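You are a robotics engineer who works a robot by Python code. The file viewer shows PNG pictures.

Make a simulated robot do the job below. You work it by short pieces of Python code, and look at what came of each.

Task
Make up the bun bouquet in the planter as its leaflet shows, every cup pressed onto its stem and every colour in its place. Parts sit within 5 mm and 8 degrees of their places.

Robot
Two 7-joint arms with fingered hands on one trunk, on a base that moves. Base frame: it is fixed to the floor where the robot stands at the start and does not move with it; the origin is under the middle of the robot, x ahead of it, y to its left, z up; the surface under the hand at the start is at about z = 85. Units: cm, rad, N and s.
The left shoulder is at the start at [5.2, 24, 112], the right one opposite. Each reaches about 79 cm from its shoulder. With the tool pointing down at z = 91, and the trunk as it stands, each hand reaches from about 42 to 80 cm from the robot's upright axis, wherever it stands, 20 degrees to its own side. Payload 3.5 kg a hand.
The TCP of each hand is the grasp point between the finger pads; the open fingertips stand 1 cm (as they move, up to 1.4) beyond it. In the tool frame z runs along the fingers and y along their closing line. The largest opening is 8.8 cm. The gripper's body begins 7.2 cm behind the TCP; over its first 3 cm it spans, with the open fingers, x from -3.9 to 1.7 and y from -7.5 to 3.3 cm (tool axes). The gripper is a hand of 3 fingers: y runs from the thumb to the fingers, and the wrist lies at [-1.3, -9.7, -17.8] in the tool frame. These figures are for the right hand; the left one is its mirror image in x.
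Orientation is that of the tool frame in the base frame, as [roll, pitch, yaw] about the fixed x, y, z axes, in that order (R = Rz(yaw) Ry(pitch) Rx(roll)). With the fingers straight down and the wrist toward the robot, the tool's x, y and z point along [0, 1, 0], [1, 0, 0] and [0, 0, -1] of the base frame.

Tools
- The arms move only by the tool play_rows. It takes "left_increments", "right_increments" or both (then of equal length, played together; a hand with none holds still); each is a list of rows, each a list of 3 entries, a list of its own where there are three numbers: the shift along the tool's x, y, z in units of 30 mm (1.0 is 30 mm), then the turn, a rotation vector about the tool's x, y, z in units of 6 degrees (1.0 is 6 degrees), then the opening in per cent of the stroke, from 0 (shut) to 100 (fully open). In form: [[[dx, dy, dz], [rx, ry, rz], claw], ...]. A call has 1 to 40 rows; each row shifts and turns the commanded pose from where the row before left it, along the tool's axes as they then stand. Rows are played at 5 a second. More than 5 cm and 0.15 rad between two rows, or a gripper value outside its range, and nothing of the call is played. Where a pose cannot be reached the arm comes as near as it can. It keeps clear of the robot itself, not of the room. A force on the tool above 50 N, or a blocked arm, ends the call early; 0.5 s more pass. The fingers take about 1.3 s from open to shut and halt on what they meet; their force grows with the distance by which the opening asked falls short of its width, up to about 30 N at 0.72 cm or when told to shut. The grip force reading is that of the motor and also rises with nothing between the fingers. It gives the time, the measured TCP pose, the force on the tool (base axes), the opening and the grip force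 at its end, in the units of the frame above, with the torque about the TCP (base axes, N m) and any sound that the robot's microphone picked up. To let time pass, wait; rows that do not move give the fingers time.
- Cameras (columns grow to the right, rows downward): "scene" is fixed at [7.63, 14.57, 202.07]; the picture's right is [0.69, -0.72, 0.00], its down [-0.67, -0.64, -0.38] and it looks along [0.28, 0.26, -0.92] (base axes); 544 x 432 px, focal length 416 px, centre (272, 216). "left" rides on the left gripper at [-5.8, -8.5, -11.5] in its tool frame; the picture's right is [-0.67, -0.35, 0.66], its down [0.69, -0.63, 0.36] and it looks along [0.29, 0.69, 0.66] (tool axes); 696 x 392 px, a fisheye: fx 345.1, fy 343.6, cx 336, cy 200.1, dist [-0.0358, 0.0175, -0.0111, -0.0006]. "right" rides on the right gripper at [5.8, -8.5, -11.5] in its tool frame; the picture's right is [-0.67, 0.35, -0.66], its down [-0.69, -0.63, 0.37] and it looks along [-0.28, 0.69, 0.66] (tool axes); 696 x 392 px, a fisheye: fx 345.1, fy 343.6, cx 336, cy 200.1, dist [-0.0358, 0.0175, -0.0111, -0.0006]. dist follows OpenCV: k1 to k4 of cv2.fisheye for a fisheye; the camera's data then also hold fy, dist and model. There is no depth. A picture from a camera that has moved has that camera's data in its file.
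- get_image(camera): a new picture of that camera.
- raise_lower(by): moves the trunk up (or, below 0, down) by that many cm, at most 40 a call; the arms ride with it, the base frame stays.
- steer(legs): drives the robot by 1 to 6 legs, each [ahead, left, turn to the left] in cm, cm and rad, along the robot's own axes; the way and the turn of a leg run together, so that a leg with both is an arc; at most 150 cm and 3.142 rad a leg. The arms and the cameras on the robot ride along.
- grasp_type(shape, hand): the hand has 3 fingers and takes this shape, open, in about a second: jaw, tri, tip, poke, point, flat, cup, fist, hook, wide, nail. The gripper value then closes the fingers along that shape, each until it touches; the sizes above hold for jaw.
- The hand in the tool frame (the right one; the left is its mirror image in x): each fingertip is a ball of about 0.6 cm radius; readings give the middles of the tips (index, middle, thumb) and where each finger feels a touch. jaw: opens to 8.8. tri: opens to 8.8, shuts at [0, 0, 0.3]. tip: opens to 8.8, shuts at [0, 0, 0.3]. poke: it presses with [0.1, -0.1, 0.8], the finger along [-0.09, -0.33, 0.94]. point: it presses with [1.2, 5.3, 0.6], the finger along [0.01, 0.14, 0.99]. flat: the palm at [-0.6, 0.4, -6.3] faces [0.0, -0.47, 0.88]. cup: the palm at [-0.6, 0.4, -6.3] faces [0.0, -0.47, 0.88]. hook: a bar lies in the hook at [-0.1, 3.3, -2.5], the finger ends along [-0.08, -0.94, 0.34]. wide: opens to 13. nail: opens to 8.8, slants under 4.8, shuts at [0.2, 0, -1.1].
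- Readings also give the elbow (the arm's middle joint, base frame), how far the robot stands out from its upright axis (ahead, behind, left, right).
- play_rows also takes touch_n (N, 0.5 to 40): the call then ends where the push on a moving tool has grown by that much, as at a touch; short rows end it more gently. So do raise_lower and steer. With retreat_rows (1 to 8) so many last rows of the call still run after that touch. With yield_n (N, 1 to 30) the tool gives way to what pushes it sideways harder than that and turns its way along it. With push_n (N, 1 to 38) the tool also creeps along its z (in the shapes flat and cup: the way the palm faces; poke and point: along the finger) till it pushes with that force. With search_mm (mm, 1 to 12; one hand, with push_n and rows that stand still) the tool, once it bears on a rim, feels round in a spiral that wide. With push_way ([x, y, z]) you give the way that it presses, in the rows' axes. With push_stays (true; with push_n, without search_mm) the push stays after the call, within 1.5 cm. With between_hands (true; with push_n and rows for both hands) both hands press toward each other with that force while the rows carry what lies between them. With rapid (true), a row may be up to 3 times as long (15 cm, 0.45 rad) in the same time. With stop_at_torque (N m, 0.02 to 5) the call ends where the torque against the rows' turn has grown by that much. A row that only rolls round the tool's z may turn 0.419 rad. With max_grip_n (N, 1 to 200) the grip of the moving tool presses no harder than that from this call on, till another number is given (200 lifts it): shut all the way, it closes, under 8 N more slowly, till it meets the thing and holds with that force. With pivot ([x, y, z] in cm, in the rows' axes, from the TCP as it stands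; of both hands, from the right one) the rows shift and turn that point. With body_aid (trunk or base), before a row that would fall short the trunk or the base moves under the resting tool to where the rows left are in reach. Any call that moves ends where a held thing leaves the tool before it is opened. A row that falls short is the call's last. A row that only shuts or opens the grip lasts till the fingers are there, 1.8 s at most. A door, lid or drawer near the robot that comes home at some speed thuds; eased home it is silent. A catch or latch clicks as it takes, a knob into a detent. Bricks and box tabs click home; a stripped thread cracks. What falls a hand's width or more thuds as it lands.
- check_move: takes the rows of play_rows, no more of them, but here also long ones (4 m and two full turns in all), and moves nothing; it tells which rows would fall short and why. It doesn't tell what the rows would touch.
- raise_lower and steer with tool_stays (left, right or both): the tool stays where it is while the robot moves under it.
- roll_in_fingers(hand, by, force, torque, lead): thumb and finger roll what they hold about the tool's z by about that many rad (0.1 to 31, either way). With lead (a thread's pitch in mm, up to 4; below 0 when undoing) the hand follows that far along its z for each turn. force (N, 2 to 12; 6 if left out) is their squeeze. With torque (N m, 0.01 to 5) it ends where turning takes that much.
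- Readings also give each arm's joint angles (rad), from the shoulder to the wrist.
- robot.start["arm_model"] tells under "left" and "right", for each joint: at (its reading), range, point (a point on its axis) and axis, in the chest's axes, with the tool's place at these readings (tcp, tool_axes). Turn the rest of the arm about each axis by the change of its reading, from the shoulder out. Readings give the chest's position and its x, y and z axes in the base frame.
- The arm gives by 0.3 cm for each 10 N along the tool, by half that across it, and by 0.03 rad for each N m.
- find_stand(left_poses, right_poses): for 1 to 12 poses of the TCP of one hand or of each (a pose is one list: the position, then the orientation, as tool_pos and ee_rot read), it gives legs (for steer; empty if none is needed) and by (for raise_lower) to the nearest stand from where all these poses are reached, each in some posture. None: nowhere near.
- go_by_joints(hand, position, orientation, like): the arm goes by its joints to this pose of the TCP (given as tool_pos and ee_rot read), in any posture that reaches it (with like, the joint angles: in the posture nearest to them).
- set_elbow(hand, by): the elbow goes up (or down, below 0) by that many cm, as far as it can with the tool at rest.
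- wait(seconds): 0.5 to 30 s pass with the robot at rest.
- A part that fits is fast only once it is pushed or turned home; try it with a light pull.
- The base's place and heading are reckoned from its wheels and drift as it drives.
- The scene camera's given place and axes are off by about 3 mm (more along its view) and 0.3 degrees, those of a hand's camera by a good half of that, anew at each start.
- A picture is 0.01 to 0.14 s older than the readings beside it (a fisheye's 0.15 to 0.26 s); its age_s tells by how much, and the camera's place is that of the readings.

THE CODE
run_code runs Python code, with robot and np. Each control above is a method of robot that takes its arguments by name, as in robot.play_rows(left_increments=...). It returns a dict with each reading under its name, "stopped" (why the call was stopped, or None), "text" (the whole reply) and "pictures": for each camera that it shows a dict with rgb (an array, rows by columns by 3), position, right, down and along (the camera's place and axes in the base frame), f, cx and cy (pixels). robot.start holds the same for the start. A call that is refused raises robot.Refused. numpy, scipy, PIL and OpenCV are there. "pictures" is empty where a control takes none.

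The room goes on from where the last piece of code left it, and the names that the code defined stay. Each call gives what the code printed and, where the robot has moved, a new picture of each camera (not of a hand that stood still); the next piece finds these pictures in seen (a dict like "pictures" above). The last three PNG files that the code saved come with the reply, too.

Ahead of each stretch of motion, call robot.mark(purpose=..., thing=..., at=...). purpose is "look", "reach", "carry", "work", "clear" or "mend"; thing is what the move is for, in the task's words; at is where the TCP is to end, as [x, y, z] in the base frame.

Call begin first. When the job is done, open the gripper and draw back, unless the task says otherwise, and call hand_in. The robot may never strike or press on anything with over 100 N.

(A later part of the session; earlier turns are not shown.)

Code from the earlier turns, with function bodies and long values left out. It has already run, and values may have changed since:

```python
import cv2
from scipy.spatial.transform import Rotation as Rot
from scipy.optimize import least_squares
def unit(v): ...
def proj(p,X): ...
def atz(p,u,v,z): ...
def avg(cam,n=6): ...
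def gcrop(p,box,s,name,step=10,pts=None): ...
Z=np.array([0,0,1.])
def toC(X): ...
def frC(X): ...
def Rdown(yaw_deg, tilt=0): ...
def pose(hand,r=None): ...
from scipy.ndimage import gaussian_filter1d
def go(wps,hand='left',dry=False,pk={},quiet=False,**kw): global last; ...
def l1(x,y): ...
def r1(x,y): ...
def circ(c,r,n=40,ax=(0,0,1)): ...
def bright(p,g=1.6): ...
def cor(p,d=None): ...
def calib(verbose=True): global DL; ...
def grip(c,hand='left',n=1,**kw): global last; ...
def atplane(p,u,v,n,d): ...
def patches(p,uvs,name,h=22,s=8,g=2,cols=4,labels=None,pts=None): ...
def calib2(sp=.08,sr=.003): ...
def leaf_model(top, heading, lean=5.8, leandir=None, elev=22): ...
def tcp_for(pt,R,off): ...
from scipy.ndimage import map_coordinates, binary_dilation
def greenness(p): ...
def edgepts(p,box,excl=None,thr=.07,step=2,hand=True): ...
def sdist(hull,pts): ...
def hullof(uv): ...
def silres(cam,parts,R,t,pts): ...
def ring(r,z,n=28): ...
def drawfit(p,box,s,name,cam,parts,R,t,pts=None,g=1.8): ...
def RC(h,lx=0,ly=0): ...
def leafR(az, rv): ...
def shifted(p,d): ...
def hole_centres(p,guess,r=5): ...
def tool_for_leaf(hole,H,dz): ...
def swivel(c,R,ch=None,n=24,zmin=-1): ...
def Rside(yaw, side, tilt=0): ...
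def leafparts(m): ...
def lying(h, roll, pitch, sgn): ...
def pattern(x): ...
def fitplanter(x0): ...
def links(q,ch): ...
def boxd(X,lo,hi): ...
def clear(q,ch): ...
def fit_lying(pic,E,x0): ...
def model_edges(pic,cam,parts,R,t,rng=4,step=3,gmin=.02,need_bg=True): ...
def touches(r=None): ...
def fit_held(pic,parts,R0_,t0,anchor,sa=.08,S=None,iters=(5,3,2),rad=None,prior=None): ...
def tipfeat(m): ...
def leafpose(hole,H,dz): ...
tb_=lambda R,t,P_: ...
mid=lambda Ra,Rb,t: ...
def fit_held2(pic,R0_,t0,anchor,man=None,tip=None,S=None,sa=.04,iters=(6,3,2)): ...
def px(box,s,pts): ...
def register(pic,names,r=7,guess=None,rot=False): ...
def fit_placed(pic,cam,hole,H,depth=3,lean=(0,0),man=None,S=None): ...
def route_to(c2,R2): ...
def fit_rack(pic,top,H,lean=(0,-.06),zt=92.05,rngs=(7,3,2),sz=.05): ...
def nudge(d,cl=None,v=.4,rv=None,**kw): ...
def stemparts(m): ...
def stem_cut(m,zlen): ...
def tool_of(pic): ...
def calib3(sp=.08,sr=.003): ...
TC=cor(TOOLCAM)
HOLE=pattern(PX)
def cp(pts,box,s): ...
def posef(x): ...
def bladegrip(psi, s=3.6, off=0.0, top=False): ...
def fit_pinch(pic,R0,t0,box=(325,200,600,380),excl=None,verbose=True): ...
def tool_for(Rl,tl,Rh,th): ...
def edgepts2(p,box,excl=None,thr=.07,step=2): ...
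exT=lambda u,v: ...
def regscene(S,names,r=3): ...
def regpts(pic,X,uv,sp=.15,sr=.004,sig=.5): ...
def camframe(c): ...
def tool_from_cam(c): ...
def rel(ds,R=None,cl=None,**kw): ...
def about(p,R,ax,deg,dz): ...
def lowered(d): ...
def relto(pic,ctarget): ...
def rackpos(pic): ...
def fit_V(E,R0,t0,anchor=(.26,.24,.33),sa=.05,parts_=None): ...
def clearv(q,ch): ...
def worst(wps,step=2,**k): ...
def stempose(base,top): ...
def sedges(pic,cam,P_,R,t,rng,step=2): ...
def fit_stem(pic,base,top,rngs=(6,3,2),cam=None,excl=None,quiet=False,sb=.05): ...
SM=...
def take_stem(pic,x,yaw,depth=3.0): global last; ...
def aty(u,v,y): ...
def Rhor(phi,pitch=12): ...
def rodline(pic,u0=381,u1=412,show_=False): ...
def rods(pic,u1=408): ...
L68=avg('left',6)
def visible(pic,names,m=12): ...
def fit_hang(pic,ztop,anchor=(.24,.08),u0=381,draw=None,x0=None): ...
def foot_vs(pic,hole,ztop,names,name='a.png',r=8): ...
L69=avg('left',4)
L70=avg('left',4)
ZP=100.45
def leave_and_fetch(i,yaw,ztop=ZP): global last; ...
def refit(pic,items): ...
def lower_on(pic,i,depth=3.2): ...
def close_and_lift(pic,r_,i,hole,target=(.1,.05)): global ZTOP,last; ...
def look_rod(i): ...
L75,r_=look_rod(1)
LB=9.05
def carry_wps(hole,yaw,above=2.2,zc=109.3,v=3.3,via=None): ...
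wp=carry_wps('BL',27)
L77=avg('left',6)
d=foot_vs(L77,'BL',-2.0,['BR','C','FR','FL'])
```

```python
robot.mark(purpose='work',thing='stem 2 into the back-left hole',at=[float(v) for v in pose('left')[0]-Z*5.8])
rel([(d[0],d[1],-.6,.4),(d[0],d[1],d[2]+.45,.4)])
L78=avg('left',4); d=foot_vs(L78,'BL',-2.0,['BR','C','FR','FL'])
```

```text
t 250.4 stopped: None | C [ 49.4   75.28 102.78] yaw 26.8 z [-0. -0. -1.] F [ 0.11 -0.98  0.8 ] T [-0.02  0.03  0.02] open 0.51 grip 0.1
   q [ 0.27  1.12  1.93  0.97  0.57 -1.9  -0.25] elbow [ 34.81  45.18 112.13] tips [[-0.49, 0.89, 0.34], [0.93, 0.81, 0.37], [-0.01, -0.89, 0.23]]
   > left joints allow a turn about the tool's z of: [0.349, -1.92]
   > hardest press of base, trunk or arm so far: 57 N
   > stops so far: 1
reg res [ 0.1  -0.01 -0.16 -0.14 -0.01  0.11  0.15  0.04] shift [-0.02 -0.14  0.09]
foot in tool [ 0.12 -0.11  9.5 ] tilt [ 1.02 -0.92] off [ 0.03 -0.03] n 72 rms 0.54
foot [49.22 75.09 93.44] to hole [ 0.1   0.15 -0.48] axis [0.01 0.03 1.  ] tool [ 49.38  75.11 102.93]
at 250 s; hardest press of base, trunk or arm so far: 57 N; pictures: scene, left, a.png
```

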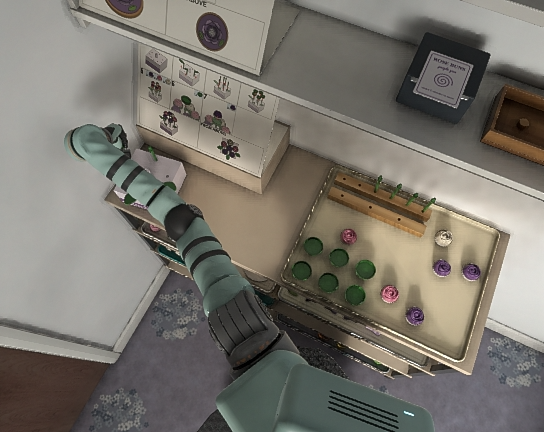

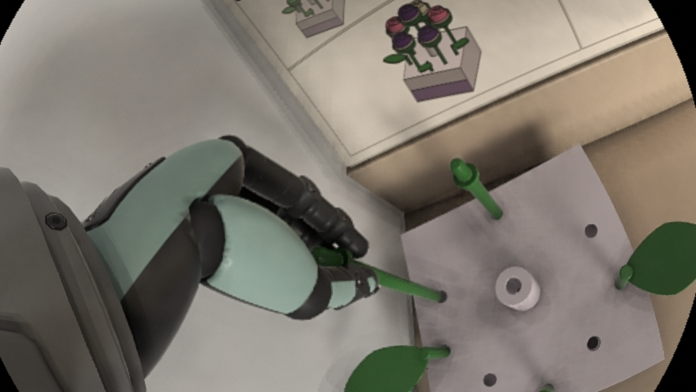

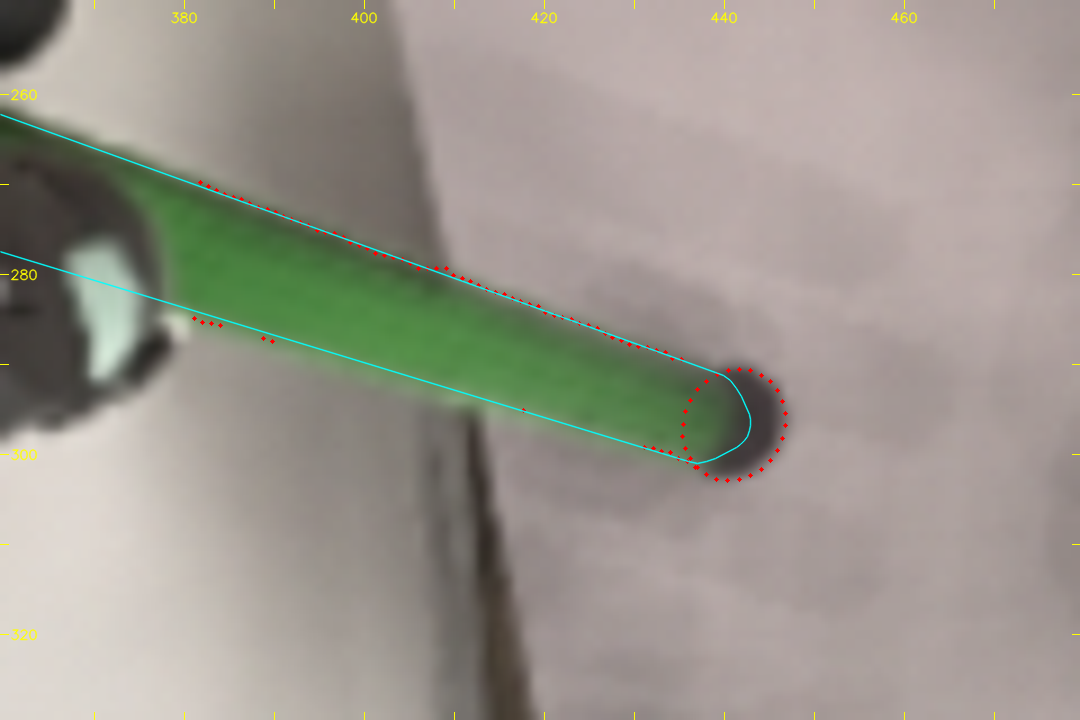

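```python
rel([(.04,.06,-.3,.3),(.04,.06,-1.3,.4)])
L79=avg('left',3); gcrop(bright(L79,1.5),(290,220,470,320),6.5,'b.png')
```

```text
t 251.8 stopped: None | C [ 49.35  75.3  101.61] yaw 27.0 z [-0. -0. -1.] F [-0.57  0.18 -0.3 ] T [ 0.03 -0.02  0.03] open 0.51 grip 0.2
   q [ 0.25  1.1   1.93  0.96  0.58 -1.87 -0.27] elbow [ 34.72  44.98 111.86] tips [[-0.49, 0.89, 0.34], [0.93, 0.81, 0.37], [-0.01, -0.89, 0.23]]
   > left joints allow a turn about the tool's z of: [0.349, -1.92]
   > hardest press of base, trunk or arm so far: 57 N
   > stops so far: 1
at 252 s; hardest press of base, trunk or arm so far: 57 N; pictures: scene, left, b.png
```

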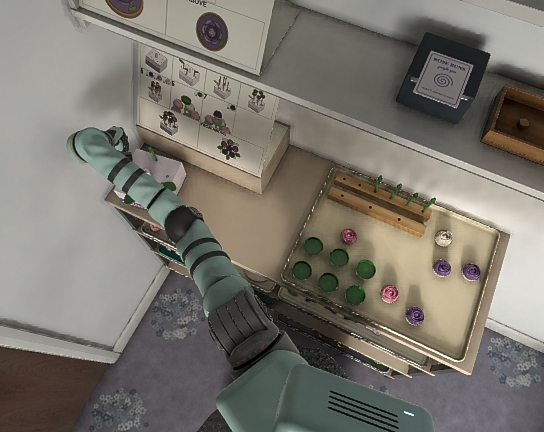

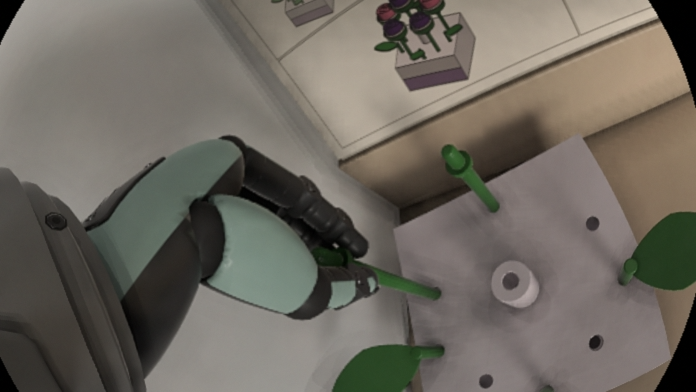

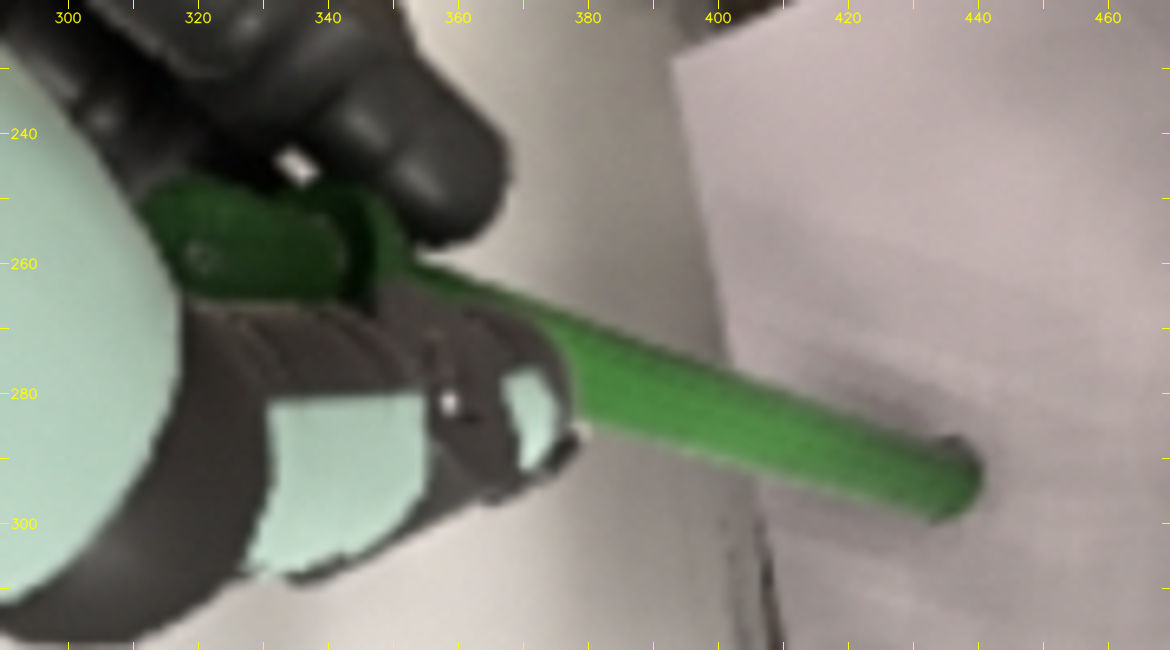

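```python
def seat(ztop_tool=-2.0,zp=ZP,dxy=(0,0)):
    c=toC(pose('left')[0]); rel([(dxy[0],dxy[1],zp+ztop_tool-.4-c[2],.9)],quiet=True)
    q=avg('left',3); print('tcp z %.2f'%toC(tool_of(q)[0])[2]); gcrop(bright(q,1.8),(290,220,470,320),5,'b.png'); return q
L80=seat(dxy=(0,-.15))
leave_and_fetch(2,3)
L81=avg('left',6); gcrop(bright(L81,1.6),(330,220,490,330),7,'a.png')
```

```text
tcp z 97.91
worst-case clearance 1.5 fore-shelf at [73.54  9.53 99.93]
t 260.2 stopped: None | C [75.59  8.34 98.95] yaw 3.0 z [ 0.  0. -1.] F [ 0.29 -0.09 -0.4 ] T [-0.    0.02  0.  ] open 2.46 grip 0.1
   q [ 0.84  0.07  0.58  1.48  0.21 -1.84  0.65] elbow [ 40.21  10.93 103.27] tips [[-0.51, 1.94, 0.3], [0.85, 1.76, 0.24], [-0.01, -1.84, 0.3]]
   > left joints allow a turn about the tool's z of: [1.745, -1.571]
   > hardest press of base, trunk or arm so far: 57 N
   > stops so far: 1
at 260 s; hardest press of base, trunk or arm so far: 57 N; pictures: scene, left, b.png, a.png
```

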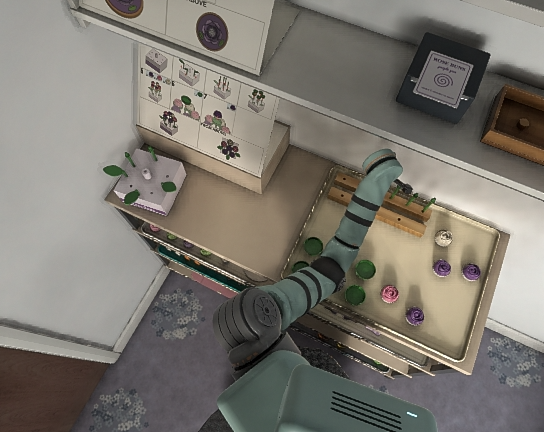

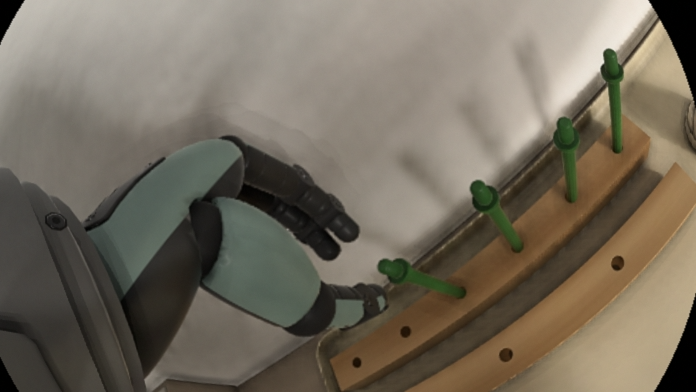

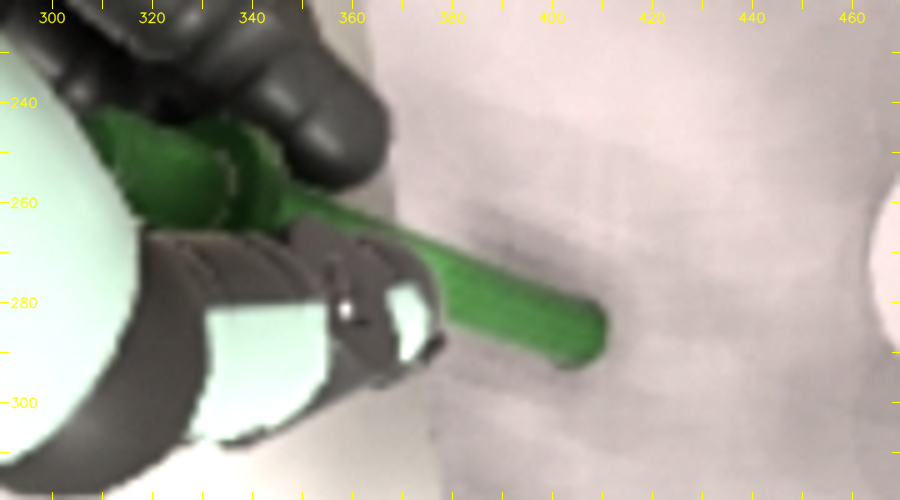

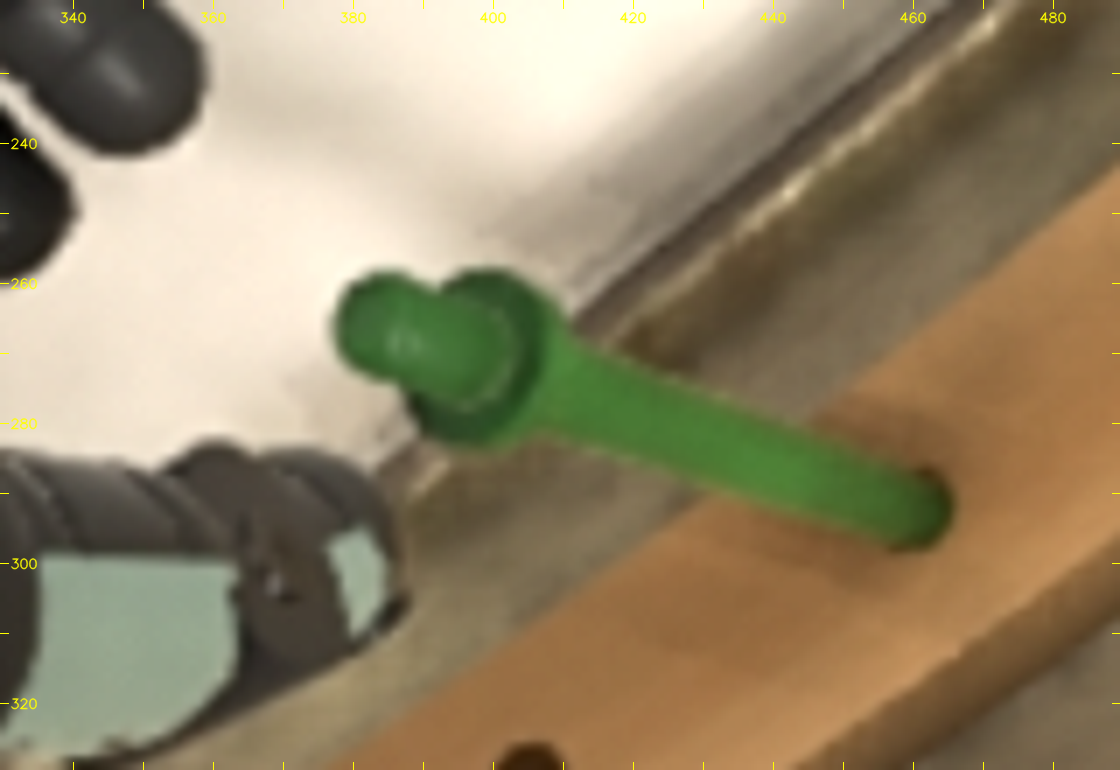

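```python
refit(L81,[(2,(460.3,292.2),(397,270)),(3,(517,247),(487,199)),(4,(571,198),(566,139)),(5,(617,149),(611,71))])
VOFF=np.array([.12,.15,.33])
L82,r_=lower_on(L81,2,depth=3.1)
```

```text
base [75.34  7.5 ] top [75.89  8.02] n 80 rms 0.68
base [75.34  2.51] top [75.83  2.12] n 53 rms 0.99
base [75.26 -2.43] top [75.03 -2.97] n 69 rms 1.00
base [75.28 -7.32] top [75.73 -7.8 ] n 94 rms 0.65
t 261.8 stopped: None | C [75.26  7.74 93.99] yaw 3.0 z [ 0.  0. -1.] F [-0.07  0.13  0.9 ] T [ 0.04 -0.01  0.  ] open 1.6 grip 1.6
   q [ 0.7   0.17  0.37  1.42  0.32 -1.74  0.8 ] elbow [ 39.63  14.89 100.86] tips [[-0.47, 1.42, 0.31], [0.95, 1.49, 0.31], [0.0, -1.44, 0.28]]
   > left joints allow a turn about the tool's z of: [1.745, -1.396]
   > hardest press of base, trunk or arm so far: 57 N
   > stops so far: 1
base [75.13  7.3 ] top [75.72  7.83] n 65 rms 0.90
rod in tool [-0.04  0.13  0.33] top in tool z -2.98
s at tips -0.09, at z=8 -0.22
at 262 s; hardest press of base, trunk or arm so far: 57 N; pictures: scene, left, a.png
```

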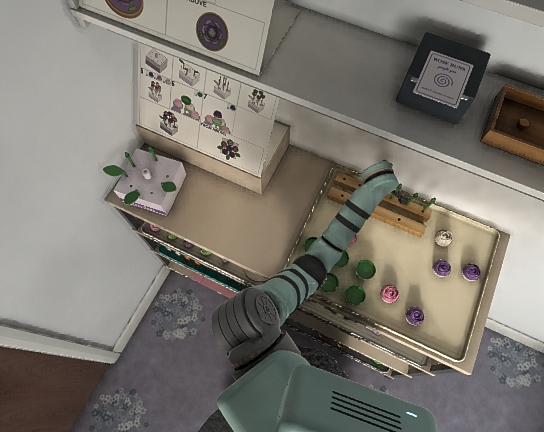

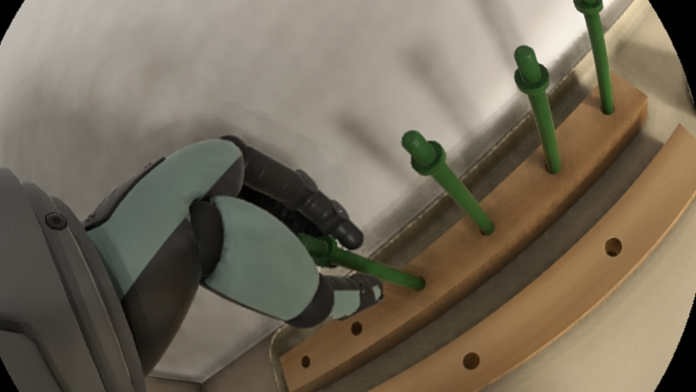

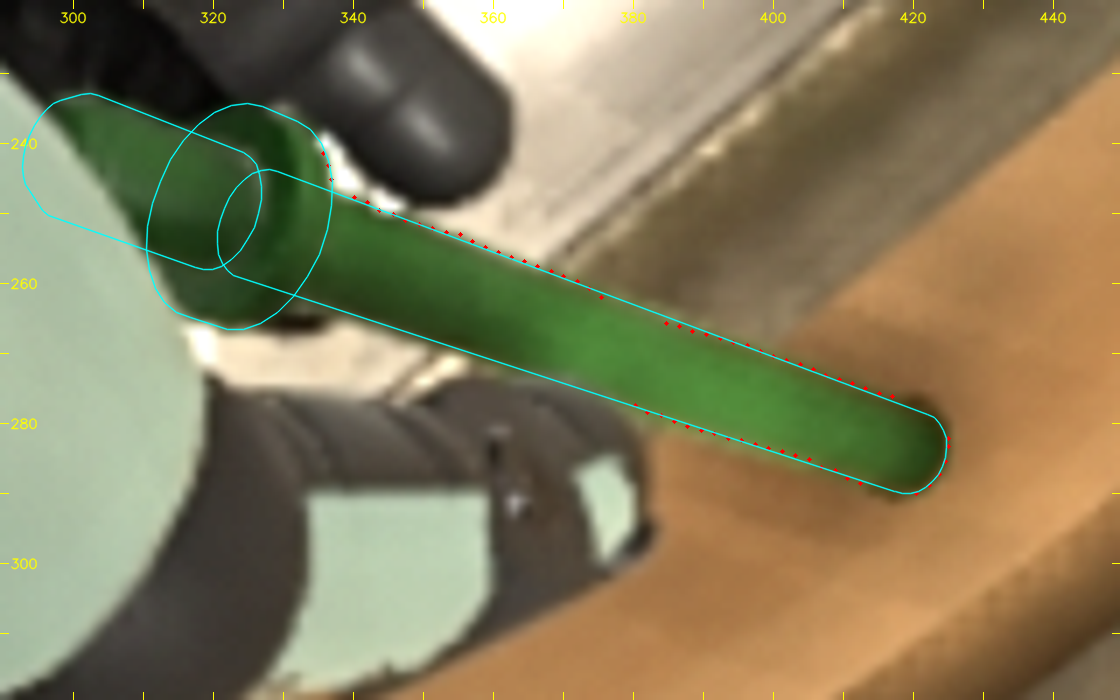

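```python
L83=close_and_lift(L82,r_,2,'BR',target=(.14,.12))
```

```text
t 263.5 stopped: None | C [75.32  7.53 93.84] yaw 3.0 z [ 0.  0. -1.] F [-0.7   0.12 -0.3 ] T [-0.03 -0.01 -0.02] open 0.4 grip 0.0
   q [ 0.7   0.19  0.34  1.41  0.34 -1.74  0.83] elbow [ 39.57  15.86 100.94] tips [[-0.48, 0.94, 0.32], [0.92, 0.92, 0.37], [0.01, -0.78, 0.22]]
   > left joints allow a turn about the tool's z of: [1.745, -1.396]
   > hardest press of base, trunk or arm so far: 57 N
   > stops so far: 1
s at tips 0.11, at z=8 0.01
top in tool z -3.0320652879379537
t 265.1 stopped: None | C [75.47  7.5  97.67] yaw 3.0 z [ 0.  0. -1.] F [ 0.42 -0.34 -0.4 ] T [ 0.01 -0.01 -0.01] open 0.37 grip 0.0
   q [ 0.75  0.22  0.34  1.46  0.42 -1.87  0.88] elbow [ 41.21  15.76 102.31] tips [[-0.49, 0.75, 0.36], [0.91, 0.86, 0.27], [0.05, -0.88, 0.33]]
   > left joints allow a turn about the tool's z of: [1.745, -1.396]
   > hardest press of base, trunk or arm so far: 57 N
   > stops so far: 1
s at tips 0.15, at z=8 -0.02
at 265 s; hardest press of base, trunk or arm so far: 57 N; pictures: scene, left, a.png
```

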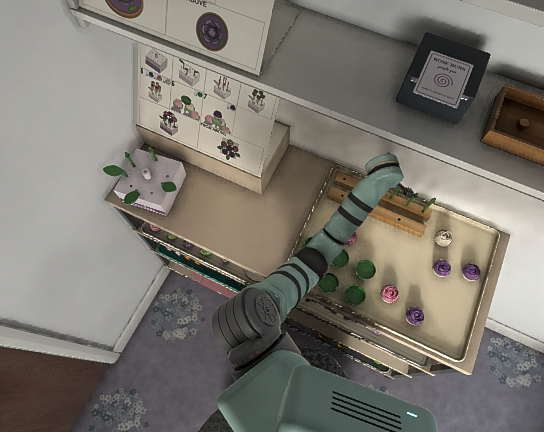

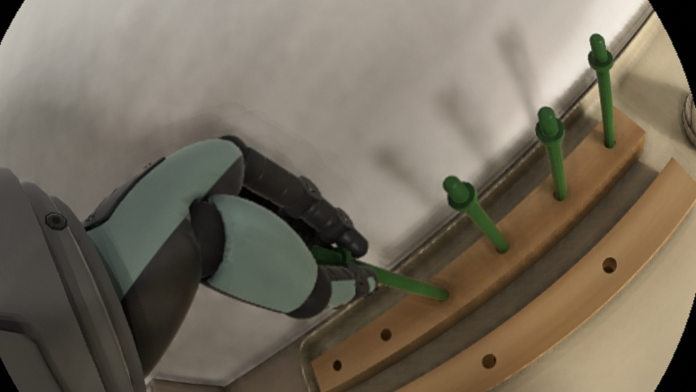

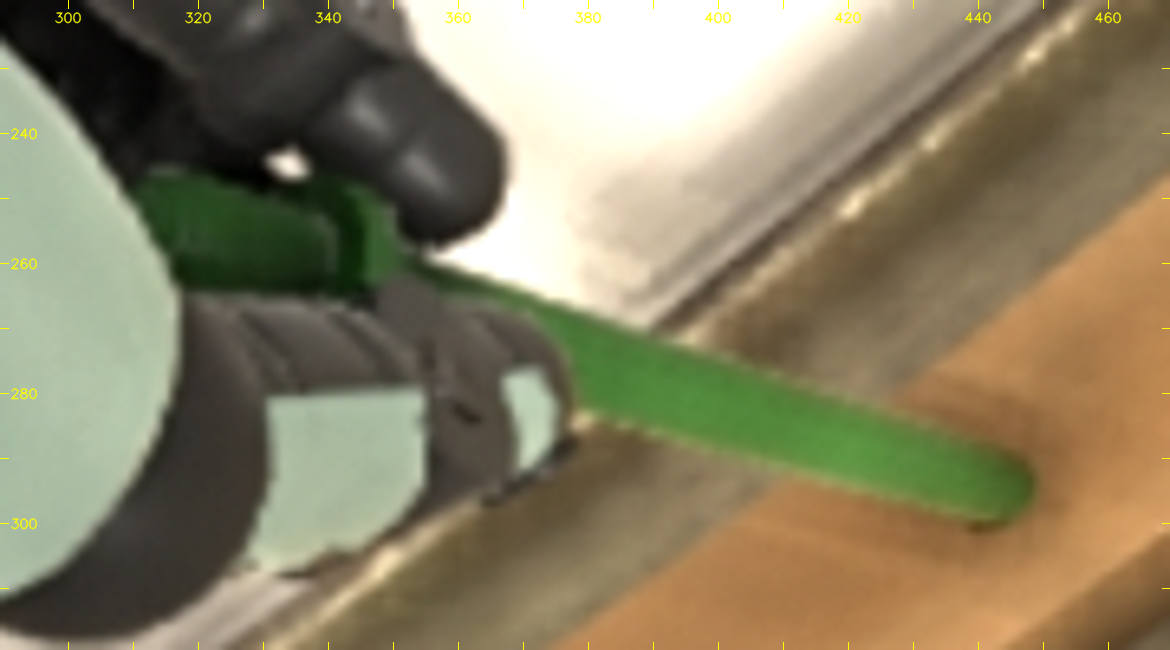

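```python
LB=9.5
def carry_wps(hole,yaw,above=1.6,zc=109.3,v=3.4,via=None):
    p,R=pose('left'); c=toC(p); Ri=Rdown(yaw); cab=tcp_for(HOLE[hole]+[0,0,above],Ri,[.2,.03,LB])
    return [(c+[0,0,1.6],R,None,1.2),(c+[-3,2,3.8],R,None,2.2),([61,31,104.5],mid(R,Ri,.45),None,v),([min(cab[0]+1.5,53),53,zc] if via is None else via,mid(R,Ri,.85),None,v),(np.r_[cab[:2]+[0,-.8],max(zc-1,cab[2]+1)],Ri,None,2.7),(cab,Ri,None,1.6)]
def collar_z(pic):
    # right-hand edge of the dark top face of the collar
    x=pic['rgb'].astype(float)[252:262,318:356].mean(0); g=x[:,1]; gr=np.diff(gaussian_filter1d(g,.6)); k=np.argmin(gr[5:]/(g[5:-1]+8))+5; u=318+k+.5
    zt=np.interp(u,[326.3,328,334.5,339.2,342.3,345.3],[-3,-2.9,-2.5,-2.2,-2,-1.8]); print('junction u',u,'ztop %.2f'%zt); return zt
collar_z(L77); collar_z(L83); collar_z(L70)
wp=carry_wps('BR',22,zc=108); o=worst(wp,blend=1.7)
go(wp,pk=dict(blend=1.7))
L84=avg('left',6); rods(L84,425); gcrop(bright(L84,1.5),(290,220,470,320),6.5,'b.png'); zt=collar_z(L84)
d=foot_vs(L84,'BR',zt,['BR','C','FR','FL'])
```

```text
junction u 343.5 ztop -1.92
junction u 351.5 ztop -1.80
junction u 329.5 ztop -2.81
worst-case clearance 1.2 fore-shelf at [74.48  8.16 99.93]
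t 270.8 stopped: None | C [ 50.7   64.16 104.27] yaw 22.2 z [ 0. -0. -1.] F [-0.4  -0.61 -0.9 ] T [-0.01 -0.02  0.  ] open 0.37 grip 0.1
   q [ 0.63  0.86  1.83  1.56  0.64 -2.36 -0.15] elbow [ 42.07  36.37 108.87] tips [[-0.49, 0.75, 0.36], [0.91, 0.86, 0.27], [0.05, -0.88, 0.33]]
   > left joints allow a turn about the tool's z of: [1.396, -2.793]
   > hardest press of base, trunk or arm so far: 57 N
   > stops so far: 1
s at tips 0.18, at z=8 0.05
junction u 351.5 ztop -1.80
reg res [ 2.52  0.99 -0.41 -1.05] shift [-0.03 -0.05  0.01]
foot in tool [-0.93 -1.23  9.55] tilt [ 7.41 -7.2 ] off [ 0.01 -0.1 ] n 128 rms 1.00
foot [49.7  62.75 94.6 ] to hole [ 0.98  1.7  -1.65] axis [0.08 0.16 0.98] tool [ 50.55  64.06 104.14]
at 271 s; hardest press of base, trunk or arm so far: 57 N; pictures: scene, left, b.png, a.png
```

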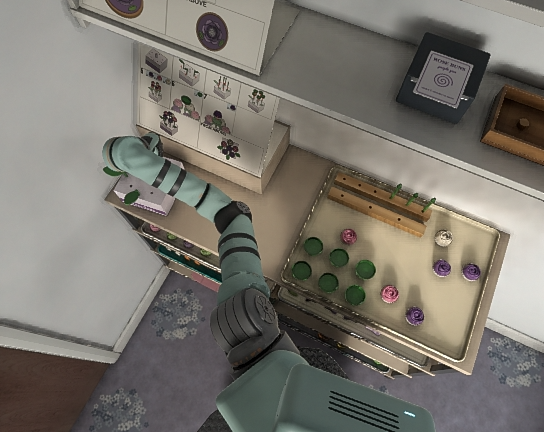

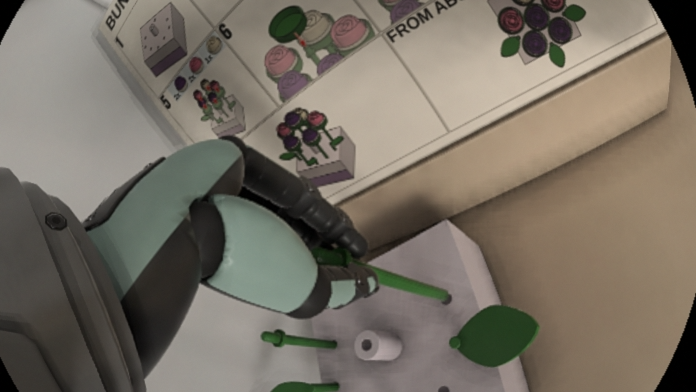

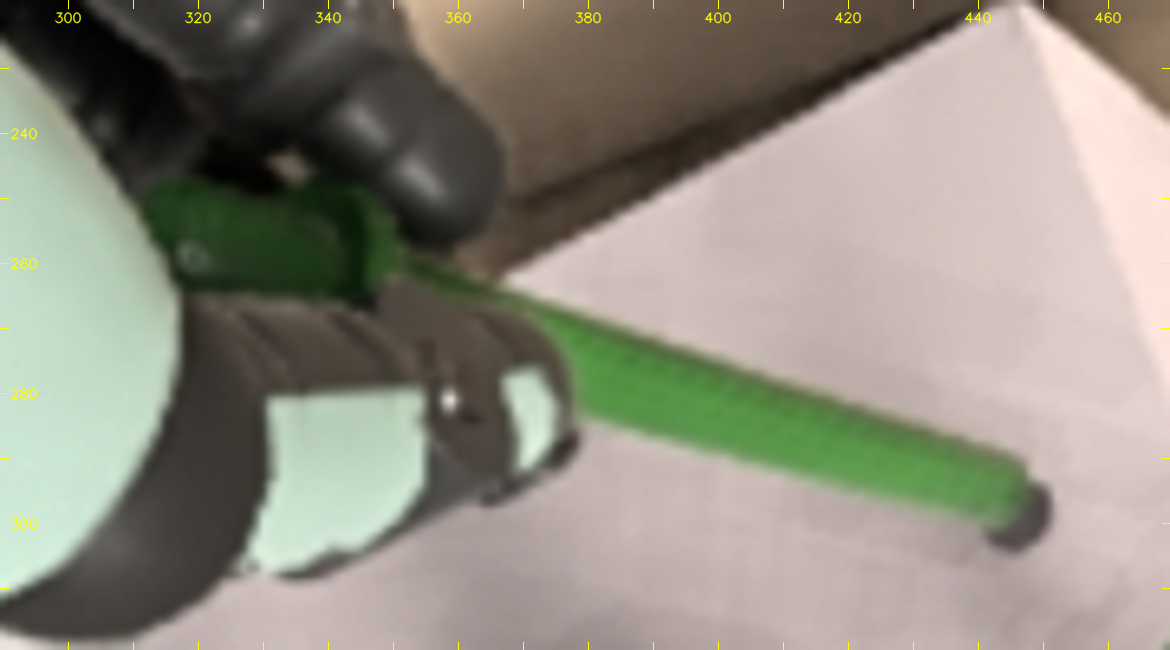

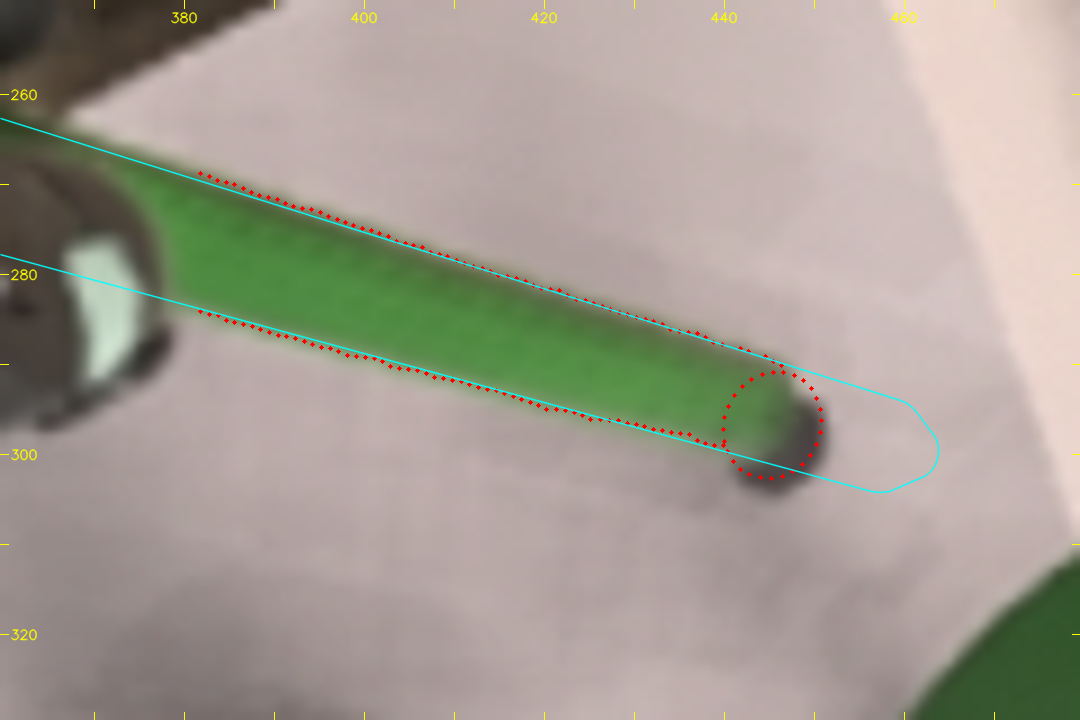

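```python
def green_outline(pic,u0=382,u1=470,thr=.035):
    x=pic['rgb'].astype(np.float32); g=(x[...,1]-x[...,0])/(x.sum(2)+15); v0,v1=250,335; s=4
    big=cv2.resize(g[v0:v1,u0:u1],None,fx=s,fy=s,interpolation=cv2.INTER_CUBIC); n,lab=cv2.connectedComponents((big>thr).astype(np.uint8))
    k=np.bincount(lab[:,0][lab[:,0]>0]).argmax(); c=max(cv2.findContours((lab==k).astype(np.uint8),cv2.RETR_EXTERNAL,cv2.CHAIN_APPROX_NONE)[0],key=len)[::3,0]
    P_=(c+.5)/s-.5+[u0,v0]; return P_[P_[:,0]>u0+1]
def fit_hang(pic,ztop,anchor=(.24,.06)):
    P_=stemparts(SM); a=np.r_[anchor,.33]; E=green_outline(pic)
    def ps(x): R=Rot.from_rotvec([x[0],x[1],0]).as_matrix()@np.diag([1,-1,-1.]); return R,a+np.r_[x[2:4],0]+R[:,2]*(.33-ztop)
    s=least_squares(lambda x:np.r_[(silres(TC,P_[2:],*ps(x),E)-x[4])/.6,x[2:4]/.02,x[4]/.1],np.zeros(5),loss='soft_l1',x_scale=[.02,.02,.1,.1,.5]); x=s.x
    R,t=ps(x); ft=t-R[:,2]*SM[6]; print('foot in tool',ft,'tilt',np.degrees(x[:2]),'off',x[2:],'n',len(E),'rms %.2f'%np.sqrt(np.mean(s.fun**2)))
    return R,t,ft,E
def hole_arc(pic,hole):
    c=cor(pic); X0=frC(HOLE[hole]); x=cv2.GaussianBlur(pic['rgb'].astype(np.float32),(0,0),.4); off=np.zeros(2)
    u,v=np.round(proj(c,X0)).astype(int); w=x[v-8:v+9,u-8:u+9]; dk=(w[...,1]<w[...,0]+2)&(w[...,0]<.62*np.percentile(w[...,0],80))
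    if dk.sum()>60: vv,uu=np.nonzero(dk); off=(atz(c,uu.mean()+u-8,vv.mean()+v-8,X0[2])-X0)[:2]
    for it in range(3):
        ctr=X0+np.r_[off,0]; uc=proj(c,ctr); pts=[]
        for an in np.linspace(0,2*np.pi,48,endpoint=False):
            e=proj(c,ctr+.43*np.array([np.cos(an),np.sin(an),0])); n=unit(e-uc); tt=np.arange(-4.5,4.6,.25)
            pr=np.stack([map_coordinates(x[...,k],[e[1]+tt*n[1],e[0]+tt*n[0]],order=1) for k in range(3)],1); gr=np.gradient(pr[:,0]); k=6+np.argmax(gr[6:-6])
            i_,o_=pr[k-6],pr[k+6]
            if i_[1]>i_[0]+3 or o_[1]>o_[0] or o_[0]<1.35*i_[0]: continue
            ww=np.clip(gr[k-3:k+4]-.5*gr[k],0,None); pts.append(e+n*(tt[k-3:k+4]@ww/ww.sum()))
        pts=np.array(pts); W=np.array([atz(c,*p_,X0[2]) for p_ in pts])[:,:2]-X0[:2]
        s=least_squares(lambda o:(np.linalg.norm(W-o,axis=1)-RHOLE)/.03,off,loss='soft_l1'); off=s.x
    print('hole arc n',len(pts),'off',toC(np.r_[off,0])[:2],'r %.3f'%np.median(np.linalg.norm(W-off,axis=1))); return X0+np.r_[off,0],pts
RHOLE=.43
for pic,k in ((L68,'B'),(L77,'BR'),(L77,'C')): hole_arc(pic,k)
for pic,z_ in ((L68,-2.9),(L69,-2.9),(L77,-2.),(L78,-2.)): fit_hang(pic,z_)
def foot_vs(pic,hole,ztop,name='a.png'):
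    X,pts=hole_arc(pic,hole); R,t,ft,E=fit_hang(pic,ztop); pt_,Rt_=tool_of(pic); F=toC(pt_+Rt_@ft); d=toC(X)-F
    print('foot',F,'to hole',d,'axis',toC(Rt_@R[:,2]),'tool',toC(pt_),toC(pose('left')[0]))
    drawfit(pic,(360,250,480,330),9,name,TC,stemparts(SM),R,t,np.vstack([E,proj(cor(pic),X+ring(RHOLE,0))]),1.4); return d,toC(Rt_@R[:,2])
d,ax_=foot_vs(L84,'BR',-2.08)
```

```text
hole arc n 48 off [ 0.13 -0.03] r 0.428
hole arc n 48 off [-0.   -0.11] r 0.428
hole arc n 48 off [ 0.   -0.14] r 0.438
foot in tool [0.04 0.02 8.6 ] tilt [-0.17 -1.6 ] off [ 0.03 -0.07  0.37] n 150 rms 0.72
foot in tool [0.05 0.01 8.6 ] tilt [ 0.06 -1.51] off [ 0.03 -0.05  0.25] n 151 rms 0.74
foot in tool [0.27 0.01 9.5 ] tilt [ 0.02 -0.04] off [ 0.04 -0.05  0.36] n 159 rms 0.72
foot in tool [ 0.26 -0.02  9.5 ] tilt [ 0.05 -0.03] off [ 0.02 -0.07  0.25] n 159 rms 0.76
hole arc n 28 off [-0.03  0.02] r 0.432
foot in tool [-0.2  -0.32  9.4 ] tilt [ 2.01 -2.99] off [ 0.03 -0.07  0.09] n 177 rms 0.55
foot [50.37 63.79 94.74] to hole [ 0.27  0.68 -1.79] axis [0.01 0.06 1.  ] tool [ 50.58  64.13 104.14] [ 50.7   64.16 104.27]
at 271 s; hardest press of base, trunk or arm so far: 57 N; pictures: a.png
```

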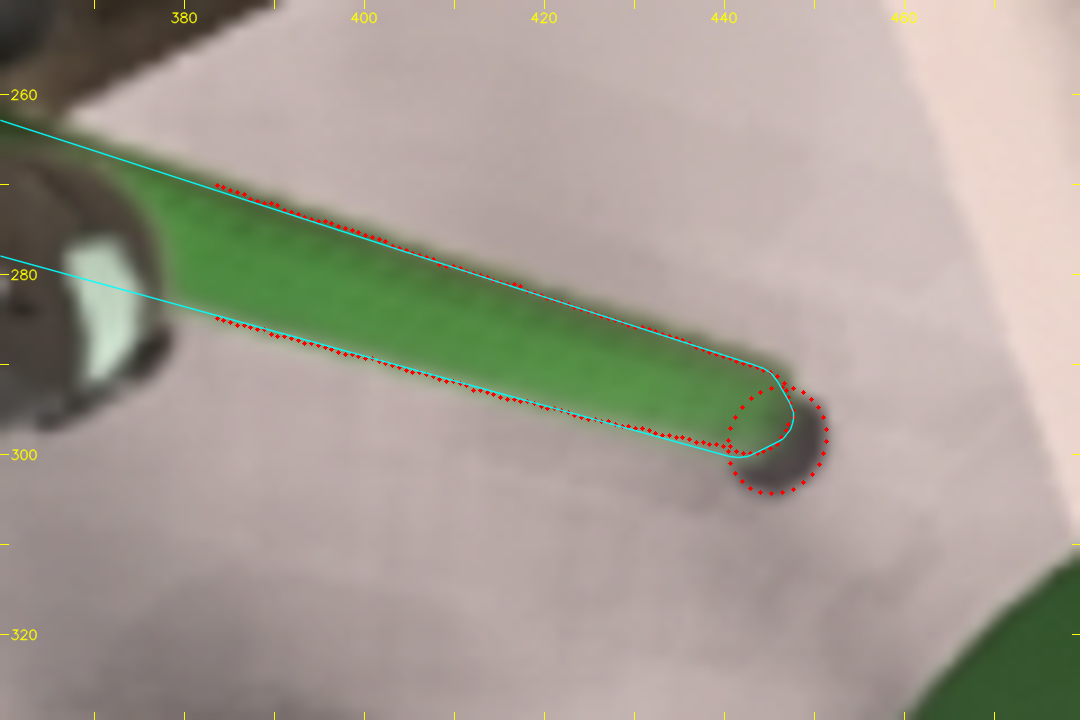

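```python
robot.mark(purpose='work',thing='stem 3 into the back-right hole',at=[float(v) for v in pose('left')[0]-Z*6])
rel([(d[0],d[1],-.7,.4),(d[0],d[1],d[2]+.45,.4)])
L85=avg('left',4); d,ax_=foot_vs(L85,'BR',-2.08)
```

```text
t 272.7 stopped: None | C [ 50.96  64.88 102.88] yaw 22.2 z [ 0. -0. -1.] F [ 1.55  0.24 -0.7 ] T [ 0.01 -0.01 -0.03] open 0.37 grip 0.0
   q [ 0.59  0.85  1.84  1.52  0.64 -2.3  -0.17] elbow [ 40.83  37.03 107.94] tips [[-0.49, 0.75, 0.36], [0.91, 0.86, 0.27], [0.05, -0.88, 0.33]]
   > left joints allow a turn about the tool's z of: [1.396, -2.618]
   > hardest press of base, trunk or arm so far: 57 N
   > stops so far: 1
hole arc n 34 off [0.04 0.05] r 0.438
foot in tool [-0.22 -0.27  9.4 ] tilt [ 1.64 -3.06] off [ 0.03 -0.07  0.05] n 177 rms 0.66
foot [50.72 64.57 93.4 ] to hole [-0.01 -0.07 -0.44] axis [0.01 0.06 1.  ] tool [ 50.89  64.89 102.8 ] [ 50.96  64.88 102.88]
at 273 s; hardest press of base, trunk or arm so far: 57 N; pictures: scene, left, a.png
```

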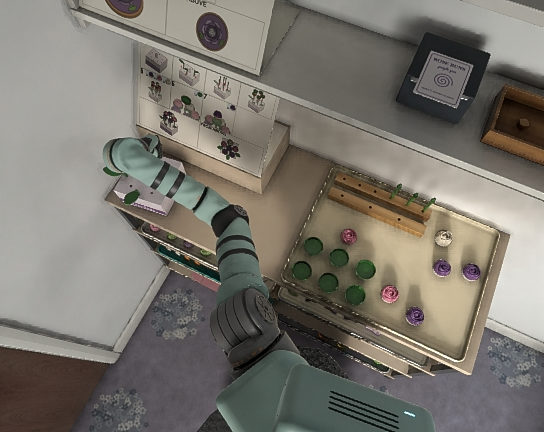

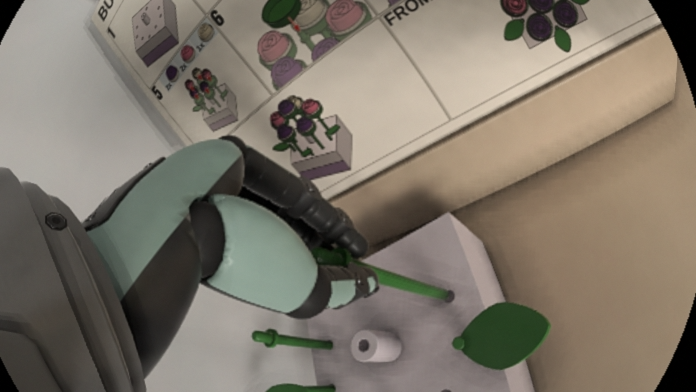

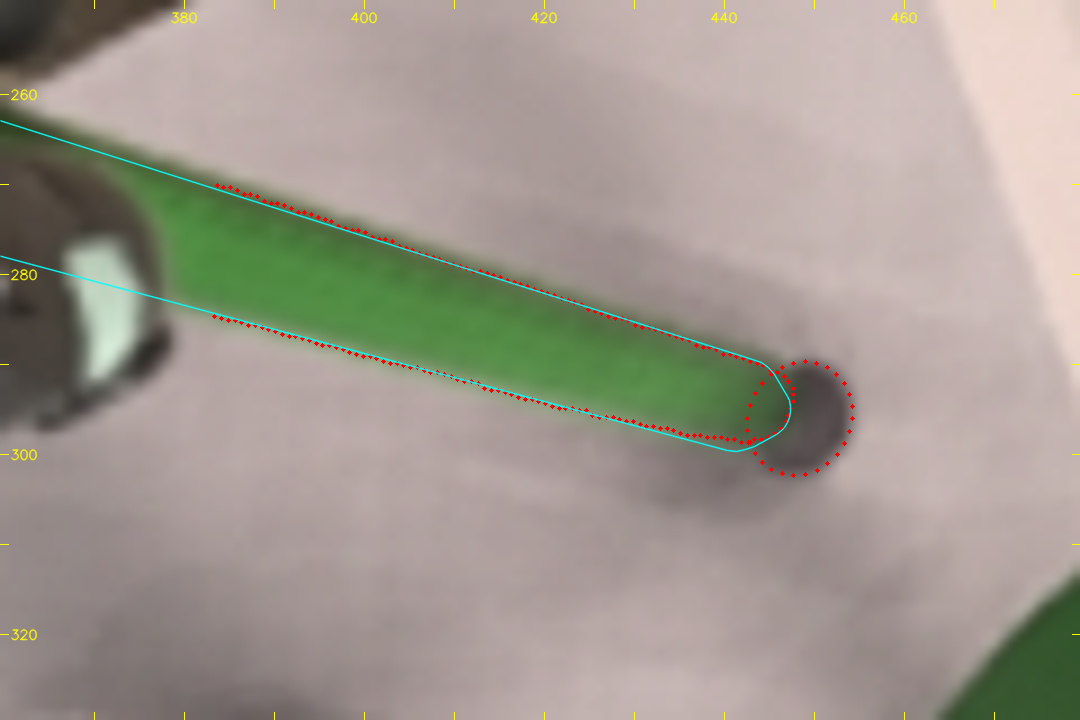

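```python
def collar_shift(a,b):
    A=a['rgb'][244:264,312:352,1].astype(np.float32); B=b['rgb'][244:264,312:352,1].astype(np.float32)
    gA=greenness(a)[244:264,305:356]>.08; gB=greenness(b)[244:264,305:356]>.08
    return (gA!=gB).mean()
print(collar_shift(L78,L79),collar_shift(L78,L80),collar_shift(L84,L85))
rel([(d[0],d[1],-.3,.3),(d[0],d[1],-1.35,.4)])
L86=avg('left',3); gcrop(bright(L86,1.5),(290,220,470,320),5,'c.png'); cs_=collar_shift(L85,L86); print(cs_)
if cs_<.06:
    L87=seat(-2.08,dxy=(-ax_[0]*8,-ax_[1]*8))
    leave_and_fetch(3,0)
    L88=avg('left',6); gcrop(bright(L88,1.6),(330,220,490,330),7,'a.png')
```

```text
0.03235294117647059 0.20980392156862746 0.0058823529411764705
t 274.0 stopped: None | C [ 50.73  64.67 101.51] yaw 22.2 z [ 0. -0. -1.] F [-0.22 -0.03 -0.3 ] T [ 0.   -0.03  0.06] open 0.37 grip 0.0
   q [ 0.56  0.82  1.85  1.52  0.64 -2.26 -0.19] elbow [ 40.57  36.38 107.35] tips [[-0.49, 0.75, 0.36], [0.91, 0.86, 0.27], [0.05, -0.88, 0.33]]
   > left joints allow a turn about the tool's z of: [1.396, -2.618]
   > hardest press of base, trunk or arm so far: 57 N
   > stops so far: 1
0.026470588235294117
tcp z 97.99
worst-case clearance 1.7 fore-shelf at [73.45  3.78 99.97]
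t 281.8 stopped: None | C [75.6   2.36 98.85] yaw 0.3 z [-0.  0. -1.] F [-0.56 -0.77  0.4 ] T [ 0.02 -0.01  0.02] open 2.36 grip 0.0
   q [ 0.82  0.23  0.22  1.39  0.45 -1.88  0.96] elbow [ 42.28  14.02 103.93] tips [[-0.55, 1.78, 0.31], [1.03, 1.77, 0.28], [0.0, -1.89, 0.25]]
   > left joints allow a turn about the tool's z of: [1.745, -1.222]
   > hardest press of base, trunk or arm so far: 57 N
   > stops so far: 1
at 282 s; hardest press of base, trunk or arm so far: 57 N; pictures: scene, left, c.png, b.png, a.png
```

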